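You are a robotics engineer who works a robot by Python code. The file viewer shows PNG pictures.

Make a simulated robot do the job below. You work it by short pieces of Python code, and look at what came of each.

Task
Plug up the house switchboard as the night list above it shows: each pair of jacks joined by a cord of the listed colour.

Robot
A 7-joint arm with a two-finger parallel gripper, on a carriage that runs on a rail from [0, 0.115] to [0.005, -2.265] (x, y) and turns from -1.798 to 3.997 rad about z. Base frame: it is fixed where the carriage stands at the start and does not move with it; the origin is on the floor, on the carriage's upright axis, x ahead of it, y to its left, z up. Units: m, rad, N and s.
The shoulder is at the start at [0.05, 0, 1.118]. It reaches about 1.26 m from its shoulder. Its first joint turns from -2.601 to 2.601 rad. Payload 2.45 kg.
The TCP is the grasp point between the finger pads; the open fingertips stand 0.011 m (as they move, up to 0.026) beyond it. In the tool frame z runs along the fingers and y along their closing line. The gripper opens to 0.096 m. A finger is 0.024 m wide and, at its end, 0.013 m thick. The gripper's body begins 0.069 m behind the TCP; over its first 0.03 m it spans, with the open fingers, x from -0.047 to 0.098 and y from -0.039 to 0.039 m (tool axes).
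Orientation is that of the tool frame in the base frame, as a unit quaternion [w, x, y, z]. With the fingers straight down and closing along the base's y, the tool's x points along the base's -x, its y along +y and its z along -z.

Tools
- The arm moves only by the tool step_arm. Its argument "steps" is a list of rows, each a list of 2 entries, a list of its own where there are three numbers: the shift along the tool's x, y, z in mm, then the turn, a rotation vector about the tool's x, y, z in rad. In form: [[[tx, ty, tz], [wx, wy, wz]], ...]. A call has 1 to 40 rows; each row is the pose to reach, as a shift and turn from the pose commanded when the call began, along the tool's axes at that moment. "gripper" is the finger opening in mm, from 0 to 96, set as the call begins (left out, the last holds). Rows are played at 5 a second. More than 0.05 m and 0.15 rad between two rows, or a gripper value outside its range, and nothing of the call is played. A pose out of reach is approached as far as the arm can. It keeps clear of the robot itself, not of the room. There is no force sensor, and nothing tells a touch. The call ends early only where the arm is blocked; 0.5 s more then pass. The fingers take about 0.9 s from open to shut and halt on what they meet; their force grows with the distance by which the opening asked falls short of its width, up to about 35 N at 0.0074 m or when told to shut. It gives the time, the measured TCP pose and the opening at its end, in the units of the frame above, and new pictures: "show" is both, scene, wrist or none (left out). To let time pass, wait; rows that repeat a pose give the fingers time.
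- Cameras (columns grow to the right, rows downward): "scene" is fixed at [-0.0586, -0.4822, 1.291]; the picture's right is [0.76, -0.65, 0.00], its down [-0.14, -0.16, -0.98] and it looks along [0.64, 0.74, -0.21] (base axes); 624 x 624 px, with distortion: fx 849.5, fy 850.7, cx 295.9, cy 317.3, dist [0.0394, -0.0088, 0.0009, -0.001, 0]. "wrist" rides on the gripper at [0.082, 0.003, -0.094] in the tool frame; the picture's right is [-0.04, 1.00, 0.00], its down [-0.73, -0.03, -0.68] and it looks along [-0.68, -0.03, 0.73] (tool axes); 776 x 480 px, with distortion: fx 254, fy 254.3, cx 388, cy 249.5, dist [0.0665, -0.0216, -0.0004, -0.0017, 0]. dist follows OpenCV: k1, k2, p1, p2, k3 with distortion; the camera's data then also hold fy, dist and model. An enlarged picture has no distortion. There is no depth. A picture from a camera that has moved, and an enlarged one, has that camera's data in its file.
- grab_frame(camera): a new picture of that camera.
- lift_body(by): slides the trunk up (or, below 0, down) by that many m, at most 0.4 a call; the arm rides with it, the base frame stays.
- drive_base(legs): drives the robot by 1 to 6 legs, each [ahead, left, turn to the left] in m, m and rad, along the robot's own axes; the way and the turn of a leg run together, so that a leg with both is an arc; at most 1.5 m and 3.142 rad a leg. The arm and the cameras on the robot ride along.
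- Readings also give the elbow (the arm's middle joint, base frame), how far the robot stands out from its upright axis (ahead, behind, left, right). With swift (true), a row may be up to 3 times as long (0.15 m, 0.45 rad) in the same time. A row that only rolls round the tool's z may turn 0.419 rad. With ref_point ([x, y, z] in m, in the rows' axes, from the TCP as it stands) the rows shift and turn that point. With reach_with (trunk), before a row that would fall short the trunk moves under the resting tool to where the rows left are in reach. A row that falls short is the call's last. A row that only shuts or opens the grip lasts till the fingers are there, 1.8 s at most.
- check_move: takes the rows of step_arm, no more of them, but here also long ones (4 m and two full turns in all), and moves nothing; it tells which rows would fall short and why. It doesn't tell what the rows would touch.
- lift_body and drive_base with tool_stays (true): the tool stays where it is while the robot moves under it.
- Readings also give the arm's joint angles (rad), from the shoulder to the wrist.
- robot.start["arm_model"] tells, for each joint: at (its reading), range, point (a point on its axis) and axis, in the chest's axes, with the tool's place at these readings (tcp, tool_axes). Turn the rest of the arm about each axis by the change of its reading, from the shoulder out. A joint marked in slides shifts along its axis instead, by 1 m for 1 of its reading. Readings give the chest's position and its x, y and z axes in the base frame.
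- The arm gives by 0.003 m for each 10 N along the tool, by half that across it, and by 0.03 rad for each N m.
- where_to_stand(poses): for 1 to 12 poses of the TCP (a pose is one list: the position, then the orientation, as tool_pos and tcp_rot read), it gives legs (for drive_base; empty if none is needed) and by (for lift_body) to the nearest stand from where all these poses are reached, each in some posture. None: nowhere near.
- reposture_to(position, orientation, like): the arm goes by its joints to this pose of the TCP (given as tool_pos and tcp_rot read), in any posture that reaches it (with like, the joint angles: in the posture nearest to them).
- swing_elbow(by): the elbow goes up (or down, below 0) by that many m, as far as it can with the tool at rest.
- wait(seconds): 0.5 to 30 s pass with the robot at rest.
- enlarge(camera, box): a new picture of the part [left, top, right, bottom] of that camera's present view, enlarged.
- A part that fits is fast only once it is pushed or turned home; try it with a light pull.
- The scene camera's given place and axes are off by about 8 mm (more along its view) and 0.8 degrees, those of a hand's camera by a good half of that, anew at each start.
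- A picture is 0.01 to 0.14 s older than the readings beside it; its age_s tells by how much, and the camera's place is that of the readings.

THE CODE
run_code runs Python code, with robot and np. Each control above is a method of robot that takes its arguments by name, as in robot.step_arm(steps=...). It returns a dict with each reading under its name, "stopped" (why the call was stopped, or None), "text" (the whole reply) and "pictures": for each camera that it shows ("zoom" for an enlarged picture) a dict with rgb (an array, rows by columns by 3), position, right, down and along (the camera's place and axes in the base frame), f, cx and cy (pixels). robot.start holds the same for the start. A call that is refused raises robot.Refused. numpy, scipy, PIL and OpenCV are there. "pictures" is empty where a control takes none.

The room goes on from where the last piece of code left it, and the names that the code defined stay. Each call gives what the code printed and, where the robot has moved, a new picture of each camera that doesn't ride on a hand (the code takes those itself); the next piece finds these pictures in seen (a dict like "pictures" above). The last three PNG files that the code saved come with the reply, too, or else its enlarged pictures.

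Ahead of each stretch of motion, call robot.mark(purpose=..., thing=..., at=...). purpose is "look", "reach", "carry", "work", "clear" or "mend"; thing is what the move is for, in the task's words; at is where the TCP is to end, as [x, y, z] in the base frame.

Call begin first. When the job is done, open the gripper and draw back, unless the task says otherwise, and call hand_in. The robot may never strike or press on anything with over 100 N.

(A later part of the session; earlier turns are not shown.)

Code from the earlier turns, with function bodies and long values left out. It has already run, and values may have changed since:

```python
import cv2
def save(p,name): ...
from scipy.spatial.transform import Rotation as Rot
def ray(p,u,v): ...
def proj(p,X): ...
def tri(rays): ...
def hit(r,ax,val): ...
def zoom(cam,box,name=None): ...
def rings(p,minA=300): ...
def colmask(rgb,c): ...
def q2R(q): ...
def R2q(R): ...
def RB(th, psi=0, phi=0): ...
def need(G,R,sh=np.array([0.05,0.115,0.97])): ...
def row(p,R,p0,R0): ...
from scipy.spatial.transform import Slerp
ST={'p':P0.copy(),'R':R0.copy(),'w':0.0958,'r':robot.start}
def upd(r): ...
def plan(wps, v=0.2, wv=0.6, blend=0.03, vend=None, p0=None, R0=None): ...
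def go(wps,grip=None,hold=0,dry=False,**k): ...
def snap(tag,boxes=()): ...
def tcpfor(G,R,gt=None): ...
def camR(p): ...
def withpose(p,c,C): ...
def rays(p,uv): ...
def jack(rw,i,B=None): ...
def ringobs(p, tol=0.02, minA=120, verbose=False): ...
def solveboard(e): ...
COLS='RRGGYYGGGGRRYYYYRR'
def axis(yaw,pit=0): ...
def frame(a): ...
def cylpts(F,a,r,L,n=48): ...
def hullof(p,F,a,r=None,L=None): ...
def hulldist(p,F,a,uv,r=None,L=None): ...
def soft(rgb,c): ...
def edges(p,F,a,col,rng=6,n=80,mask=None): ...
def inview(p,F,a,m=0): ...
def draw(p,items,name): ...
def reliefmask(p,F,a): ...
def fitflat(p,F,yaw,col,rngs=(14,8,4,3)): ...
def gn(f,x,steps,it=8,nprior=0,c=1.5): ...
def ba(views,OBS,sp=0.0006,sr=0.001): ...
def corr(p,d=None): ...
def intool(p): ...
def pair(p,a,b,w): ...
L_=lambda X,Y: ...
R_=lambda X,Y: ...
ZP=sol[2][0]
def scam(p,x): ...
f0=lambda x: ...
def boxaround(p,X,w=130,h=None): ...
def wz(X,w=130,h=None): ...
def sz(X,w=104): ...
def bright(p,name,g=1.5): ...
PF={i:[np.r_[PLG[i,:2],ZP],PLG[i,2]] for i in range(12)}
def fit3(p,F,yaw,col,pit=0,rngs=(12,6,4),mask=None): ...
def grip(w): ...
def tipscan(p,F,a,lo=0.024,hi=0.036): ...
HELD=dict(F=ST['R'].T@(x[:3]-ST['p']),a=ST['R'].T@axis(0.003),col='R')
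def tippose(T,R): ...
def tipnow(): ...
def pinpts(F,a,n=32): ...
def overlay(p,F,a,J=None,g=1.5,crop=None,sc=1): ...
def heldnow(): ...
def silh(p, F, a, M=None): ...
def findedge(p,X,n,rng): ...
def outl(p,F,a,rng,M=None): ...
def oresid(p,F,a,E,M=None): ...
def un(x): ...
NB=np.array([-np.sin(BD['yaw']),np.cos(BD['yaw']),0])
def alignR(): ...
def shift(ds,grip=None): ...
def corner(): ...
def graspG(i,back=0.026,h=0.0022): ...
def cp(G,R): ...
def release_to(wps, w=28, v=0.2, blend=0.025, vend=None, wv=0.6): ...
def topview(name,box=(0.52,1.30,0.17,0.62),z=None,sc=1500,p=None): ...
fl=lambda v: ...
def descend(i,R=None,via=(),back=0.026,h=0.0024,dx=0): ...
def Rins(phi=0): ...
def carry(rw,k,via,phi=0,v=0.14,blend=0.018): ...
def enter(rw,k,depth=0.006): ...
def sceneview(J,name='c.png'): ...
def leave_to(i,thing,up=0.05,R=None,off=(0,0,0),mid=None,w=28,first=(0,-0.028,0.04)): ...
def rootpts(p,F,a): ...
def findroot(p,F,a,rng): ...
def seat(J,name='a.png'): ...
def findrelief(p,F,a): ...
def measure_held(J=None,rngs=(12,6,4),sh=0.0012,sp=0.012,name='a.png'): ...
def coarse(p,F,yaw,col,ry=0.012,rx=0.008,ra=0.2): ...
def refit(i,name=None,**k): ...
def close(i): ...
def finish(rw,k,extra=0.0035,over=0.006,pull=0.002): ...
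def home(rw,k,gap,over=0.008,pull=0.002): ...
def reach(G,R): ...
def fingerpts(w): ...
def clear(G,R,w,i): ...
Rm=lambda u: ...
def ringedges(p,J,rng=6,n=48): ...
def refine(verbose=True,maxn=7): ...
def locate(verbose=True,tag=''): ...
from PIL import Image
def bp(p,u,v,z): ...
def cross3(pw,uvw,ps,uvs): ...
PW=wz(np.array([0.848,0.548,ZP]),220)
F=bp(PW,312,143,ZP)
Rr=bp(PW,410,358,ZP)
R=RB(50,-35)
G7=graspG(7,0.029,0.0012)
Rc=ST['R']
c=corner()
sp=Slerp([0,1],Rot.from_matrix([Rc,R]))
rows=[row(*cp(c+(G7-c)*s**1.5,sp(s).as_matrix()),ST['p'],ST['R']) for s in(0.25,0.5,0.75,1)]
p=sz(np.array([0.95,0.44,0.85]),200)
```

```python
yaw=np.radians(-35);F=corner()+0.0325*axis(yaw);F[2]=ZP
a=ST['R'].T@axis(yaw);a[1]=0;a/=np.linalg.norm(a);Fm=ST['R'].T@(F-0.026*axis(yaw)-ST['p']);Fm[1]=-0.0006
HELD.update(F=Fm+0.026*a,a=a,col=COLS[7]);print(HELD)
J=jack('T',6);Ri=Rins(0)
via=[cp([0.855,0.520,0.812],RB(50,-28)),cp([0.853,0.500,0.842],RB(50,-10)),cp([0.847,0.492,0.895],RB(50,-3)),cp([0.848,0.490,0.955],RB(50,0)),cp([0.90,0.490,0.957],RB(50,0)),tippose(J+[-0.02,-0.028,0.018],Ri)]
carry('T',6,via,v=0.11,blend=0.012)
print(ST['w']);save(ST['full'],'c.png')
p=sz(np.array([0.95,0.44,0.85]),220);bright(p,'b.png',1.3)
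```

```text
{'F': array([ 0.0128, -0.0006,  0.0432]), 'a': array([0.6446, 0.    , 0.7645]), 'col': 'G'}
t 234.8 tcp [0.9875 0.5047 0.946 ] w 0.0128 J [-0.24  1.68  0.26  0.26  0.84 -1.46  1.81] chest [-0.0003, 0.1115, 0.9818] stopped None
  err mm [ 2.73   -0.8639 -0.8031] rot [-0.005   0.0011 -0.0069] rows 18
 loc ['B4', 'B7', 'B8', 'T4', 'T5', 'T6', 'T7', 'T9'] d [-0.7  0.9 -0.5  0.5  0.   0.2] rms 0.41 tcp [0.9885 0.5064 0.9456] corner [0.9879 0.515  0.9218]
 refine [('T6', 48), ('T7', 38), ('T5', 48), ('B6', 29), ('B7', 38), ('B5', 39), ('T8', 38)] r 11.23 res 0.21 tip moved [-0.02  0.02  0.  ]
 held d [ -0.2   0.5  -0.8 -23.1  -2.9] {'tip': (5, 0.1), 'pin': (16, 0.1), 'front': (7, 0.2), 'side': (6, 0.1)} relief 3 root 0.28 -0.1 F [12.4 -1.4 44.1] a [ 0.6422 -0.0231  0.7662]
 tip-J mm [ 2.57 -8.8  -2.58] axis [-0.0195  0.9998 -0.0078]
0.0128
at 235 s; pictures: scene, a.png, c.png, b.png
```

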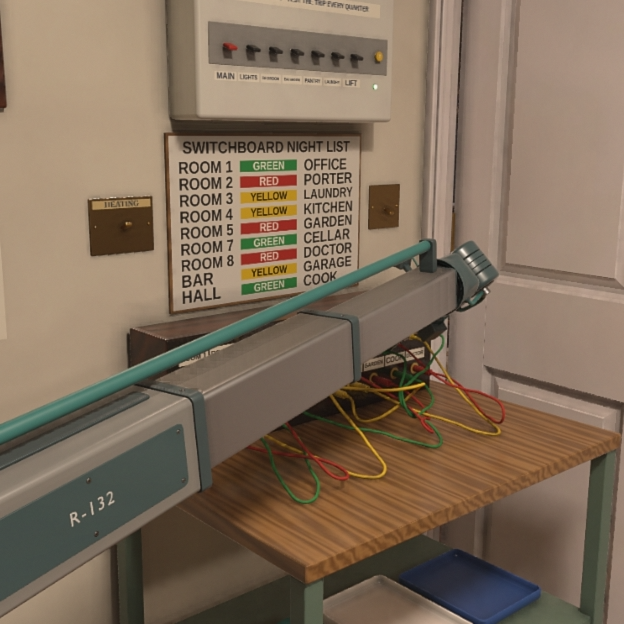

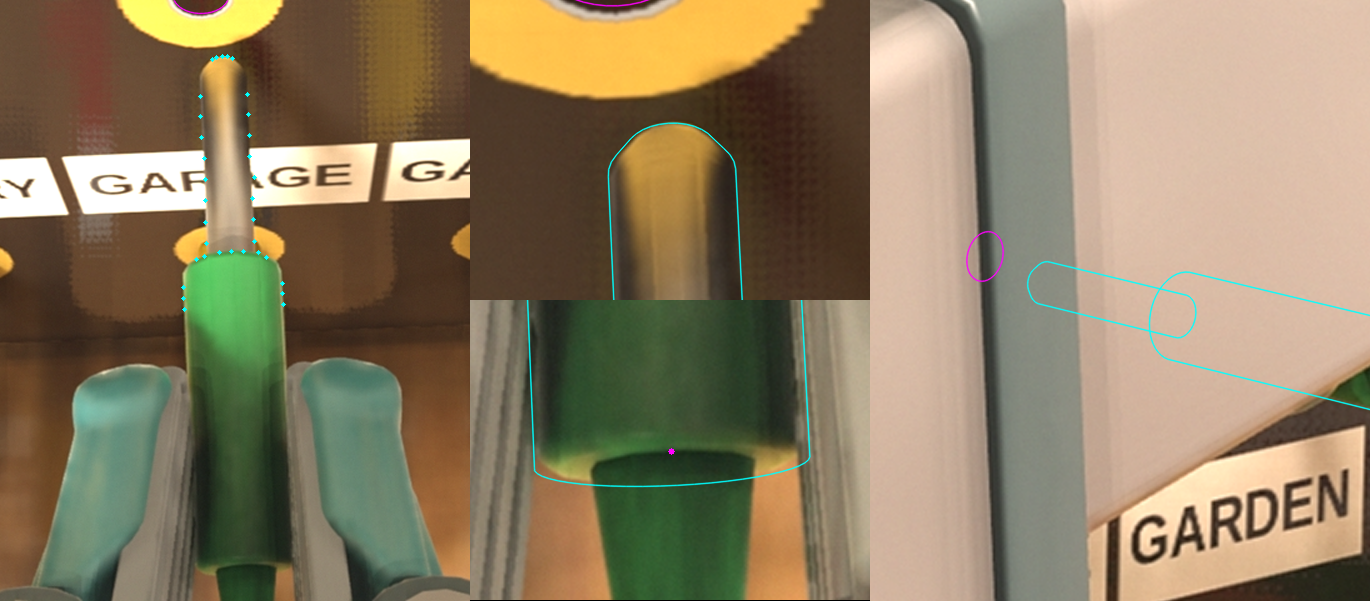

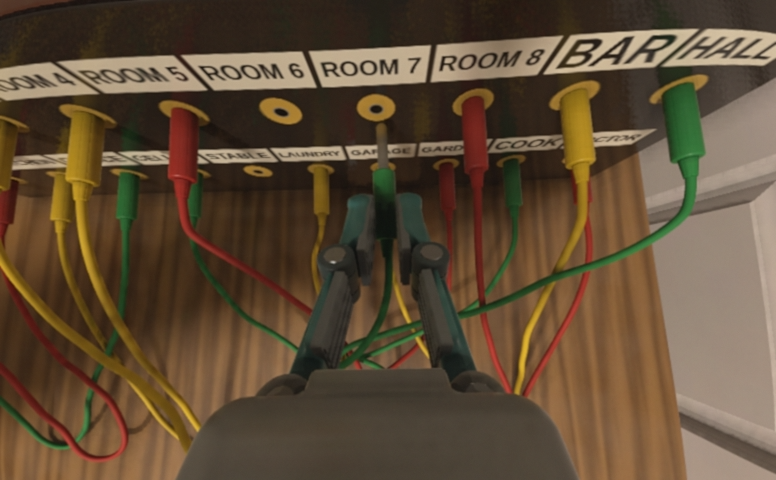

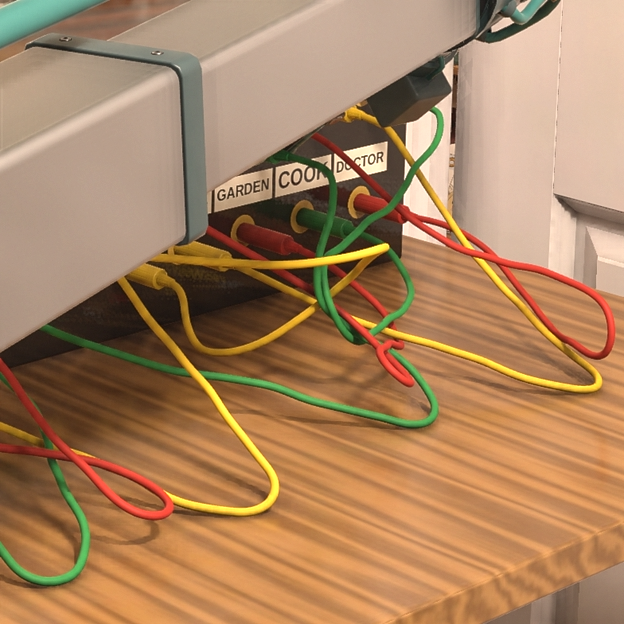

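```python
ok,gap=enter('T',6)
if ok: print(home('T',6,gap))
save(ST['full'],'a.png')
p=sz(np.array([0.95,0.44,0.85]),220);bright(p,'c.png',1.3)
```

```text
t 236.0 tcp [0.982  0.5216 0.9472] w 0.0128 J [-0.26  1.68  0.26  0.26  0.84 -1.44  1.84] chest [-0.0003, 0.1115, 0.9818] stopped None
 loc ['B2', 'B4', 'B7', 'T4', 'T5', 'T6', 'T7'] d [ 0.8  1.1 -1.1 -0.1 -0.9  0.2] rms 0.43 tcp [0.9846 0.5212 0.9478] corner [0.984  0.5301 0.9241]
 refine [('T6', 44), ('T5', 48), ('T7', 38), ('B6', 14), ('B5', 39), ('B7', 38), ('T4', 37)] r 11.21 res 0.22 tip moved [-0.04  0.05 -0.02]
 body front - J mm [ -0.15 -22.87   0.11] slip in hand [ 0.15 -0.02] res 0.07
 entered 0.022867668679827355
t 237.3 tcp [0.9825 0.5436 0.9483] w 0.0128 J [-0.28  1.68  0.26  0.26  0.82 -1.42  1.86] chest [0.0012, 0.1108, 0.9797] stopped None
 body front - J mm [-0.24  0.03  0.3 ] slip in hand [ 0.09 -0.03] res 0.16
t 238.2 tcp [0.9818 0.5413 0.9471] w 0.0128 J [-0.28  1.68  0.26  0.26  0.84 -1.42  1.85] chest [0.0001, 0.1121, 0.9807] stopped None
 body front - J mm [-0.32  0.04  0.08] slip in hand [ 0.08 -0.  ] res 0.22
 holds
True
at 238 s; pictures: scene, b.png, a.png, c.png
```

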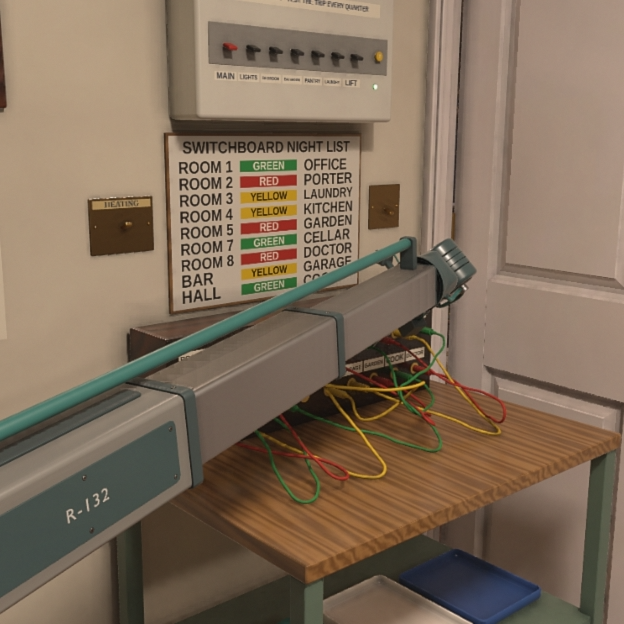

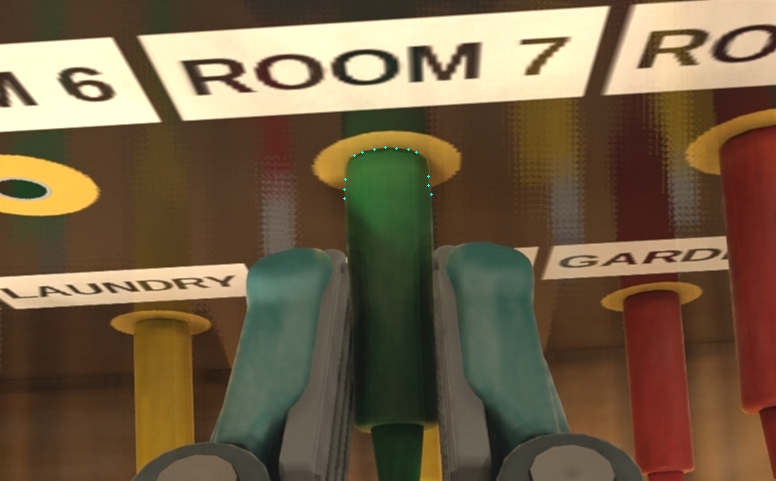

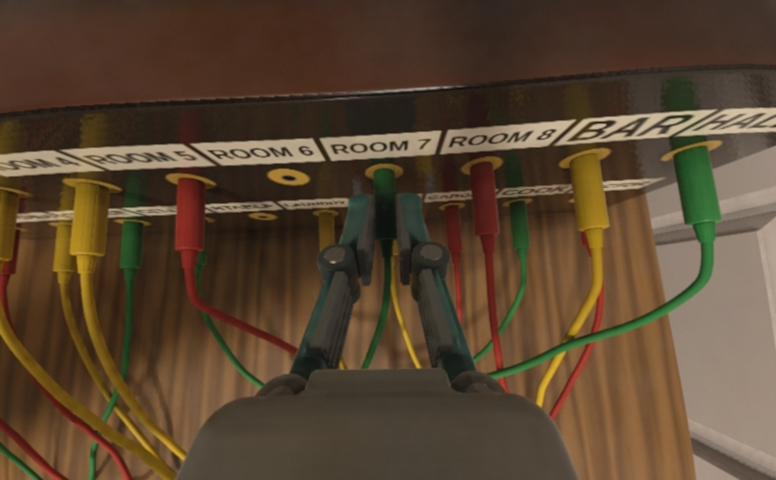

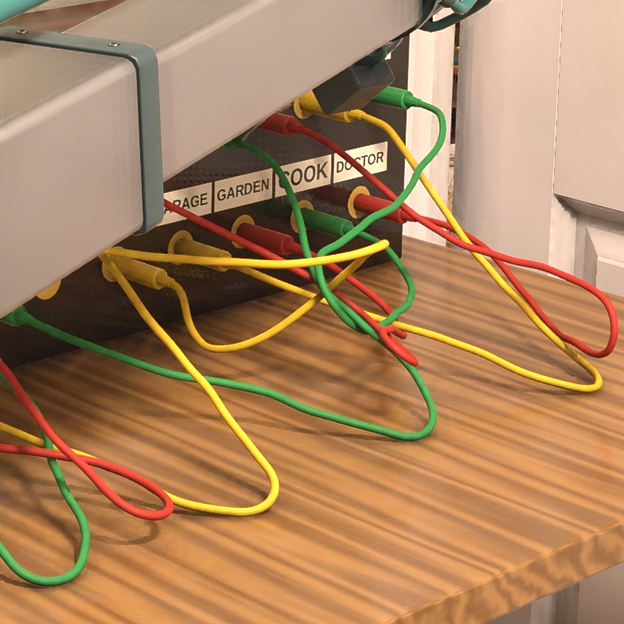

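```python
c=corner();R=RB(50,0);G=np.array([0.90,0.42,1.03])
robot.mark(purpose='clear',thing='green cord plug in ROOM 7',at=fl(cp(G,R)[0]))
release_to([cp(c+[0,-0.028,0.04],ST['R']),cp(G,R)],w=48,v=0.16,blend=0.02,vend=0.15)
locate();save(ST['full'],'a.png')
bright(zoom('wrist',[90,40,400,232]),'b.png',1.5);bright(zoom('wrist',[380,40,690,232]),'c.png',1.5)
```

```text
t 241.5 tcp [0.8985 0.408  1.0531] w 0.0476 J [-0.15  1.81  0.21  0.21  0.86 -1.61  1.85] chest [0.0001, 0.1117, 0.9807] stopped None
 loc ['B2', 'B3', 'B4', 'B6', 'B7', 'B8', 'T0', 'T1', 'T4', 'T5', 'T6', 'T7', 'T9'] d [ 1.8  1.1 -0.4  0.2 -0.5 -1.7] rms 0.26 tcp [0.8999 0.4091 1.0547] corner [0.8994 0.418  1.031 ]
 refine [('T4', 38), ('T5', 48), ('T3', 40), ('T6', 38), ('T2', 36), ('T7', 38), ('B4', 31)] r 11.23 res 0.15 tip moved [0.06 0.06 0.  ]
at 241 s; pictures: scene, a.png, b.png, c.png
```

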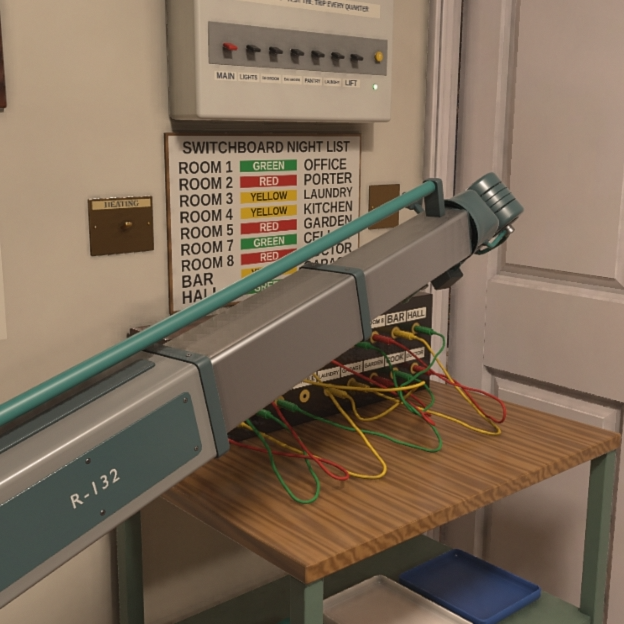

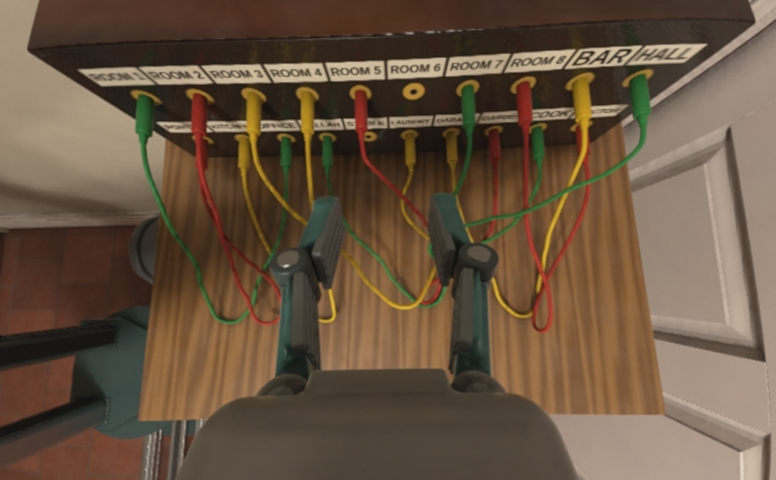

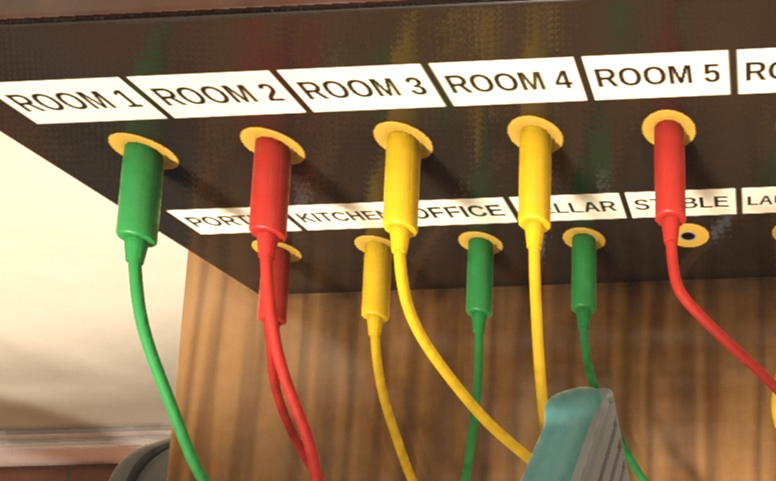

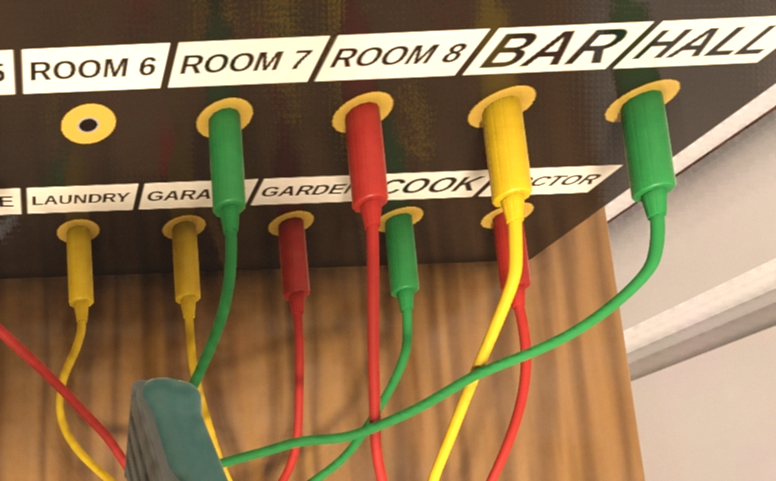

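```python
tiles=[]
for rw in 'TB':
    rowt=[]
    for k in range(10):
        J=jack(rw,k);p=wz(J-NB*0.02,74,74);im=np.clip(p['rgb']*1.4,0,255).astype(np.uint8).copy()
        if (rw,k) not in(('T',5),('B',4)):
            h,q=hullof(p,J,NB);cv2.polylines(im,[np.round(q[h.vertices]*16).astype(np.int32)],True,(0,255,255),1,cv2.LINE_AA,4)
        u=proj(p,J-NB*0.02)[0].astype(int);H,W=im.shape[:2];l=int(np.clip(u[0]-130,0,W-260));im=im[:,l:l+260]
        rowt.append(cv2.resize(im,(150,int(150*H/260))))
    tiles.append(np.hstack(rowt))
Image.fromarray(np.vstack(tiles)).save('a.png')
bright(zoom('scene',[345,335,465,455]),'b.png',1.35)
bright(zoom('wrist',[230,140,570,350]),'c.png',1.4)
```

```text
at 241 s; pictures: a.png, b.png, c.png
```

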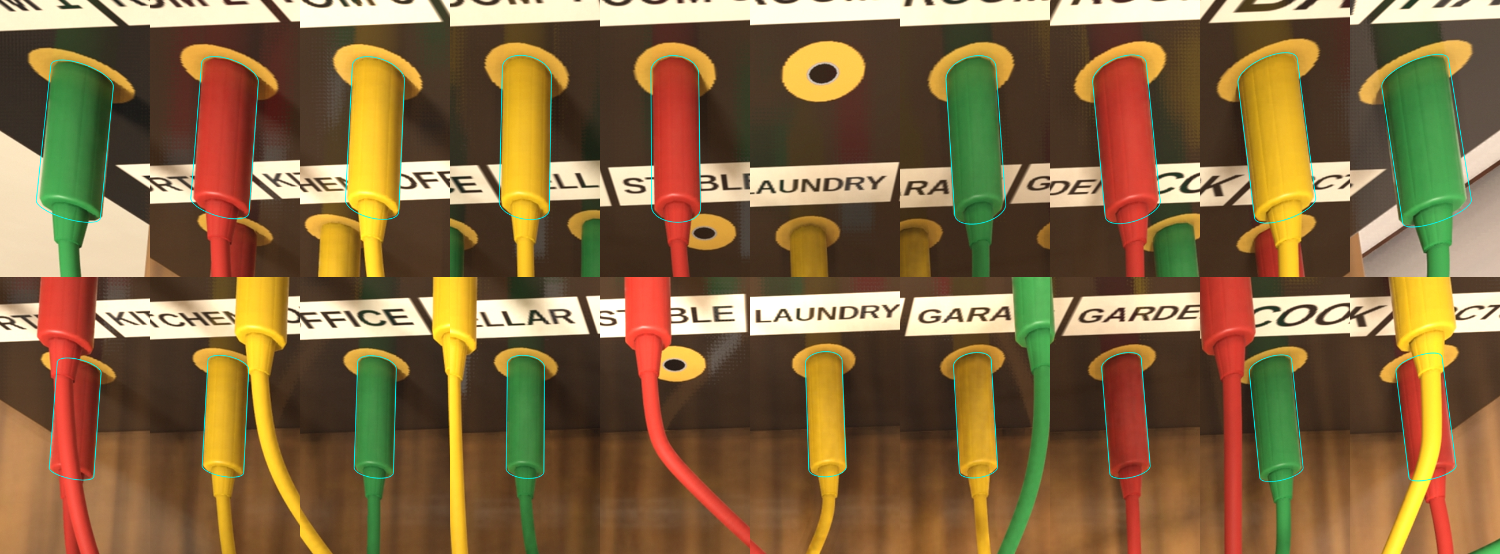

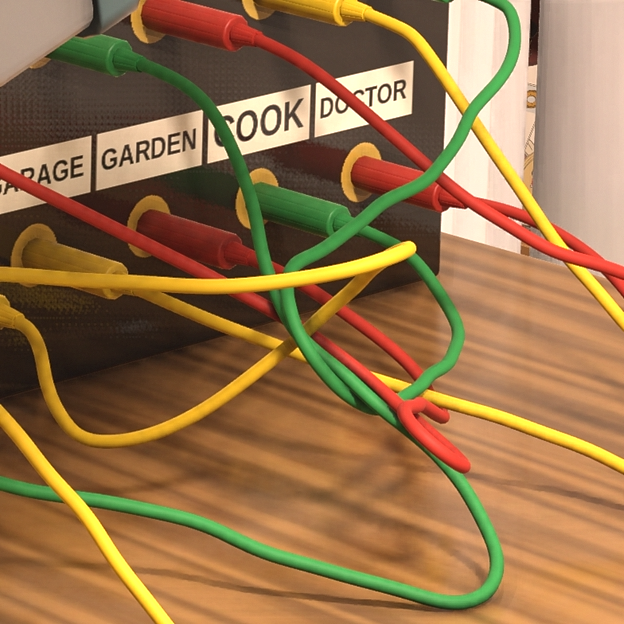

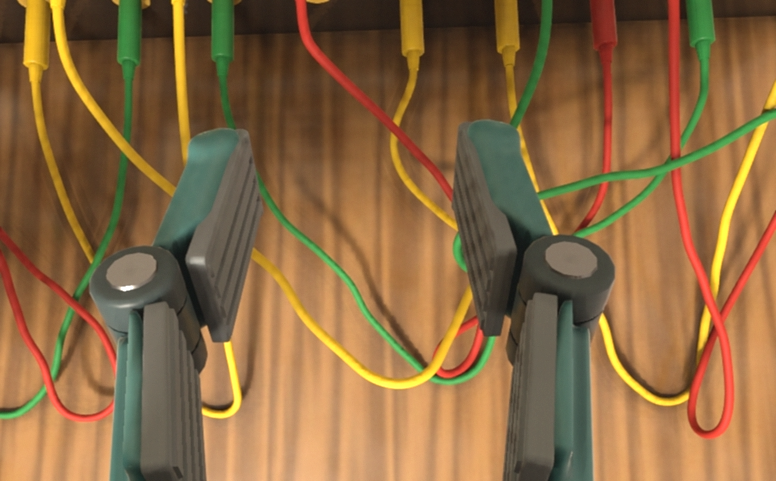

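Request:
hand_in()

```text
Handed in.
```

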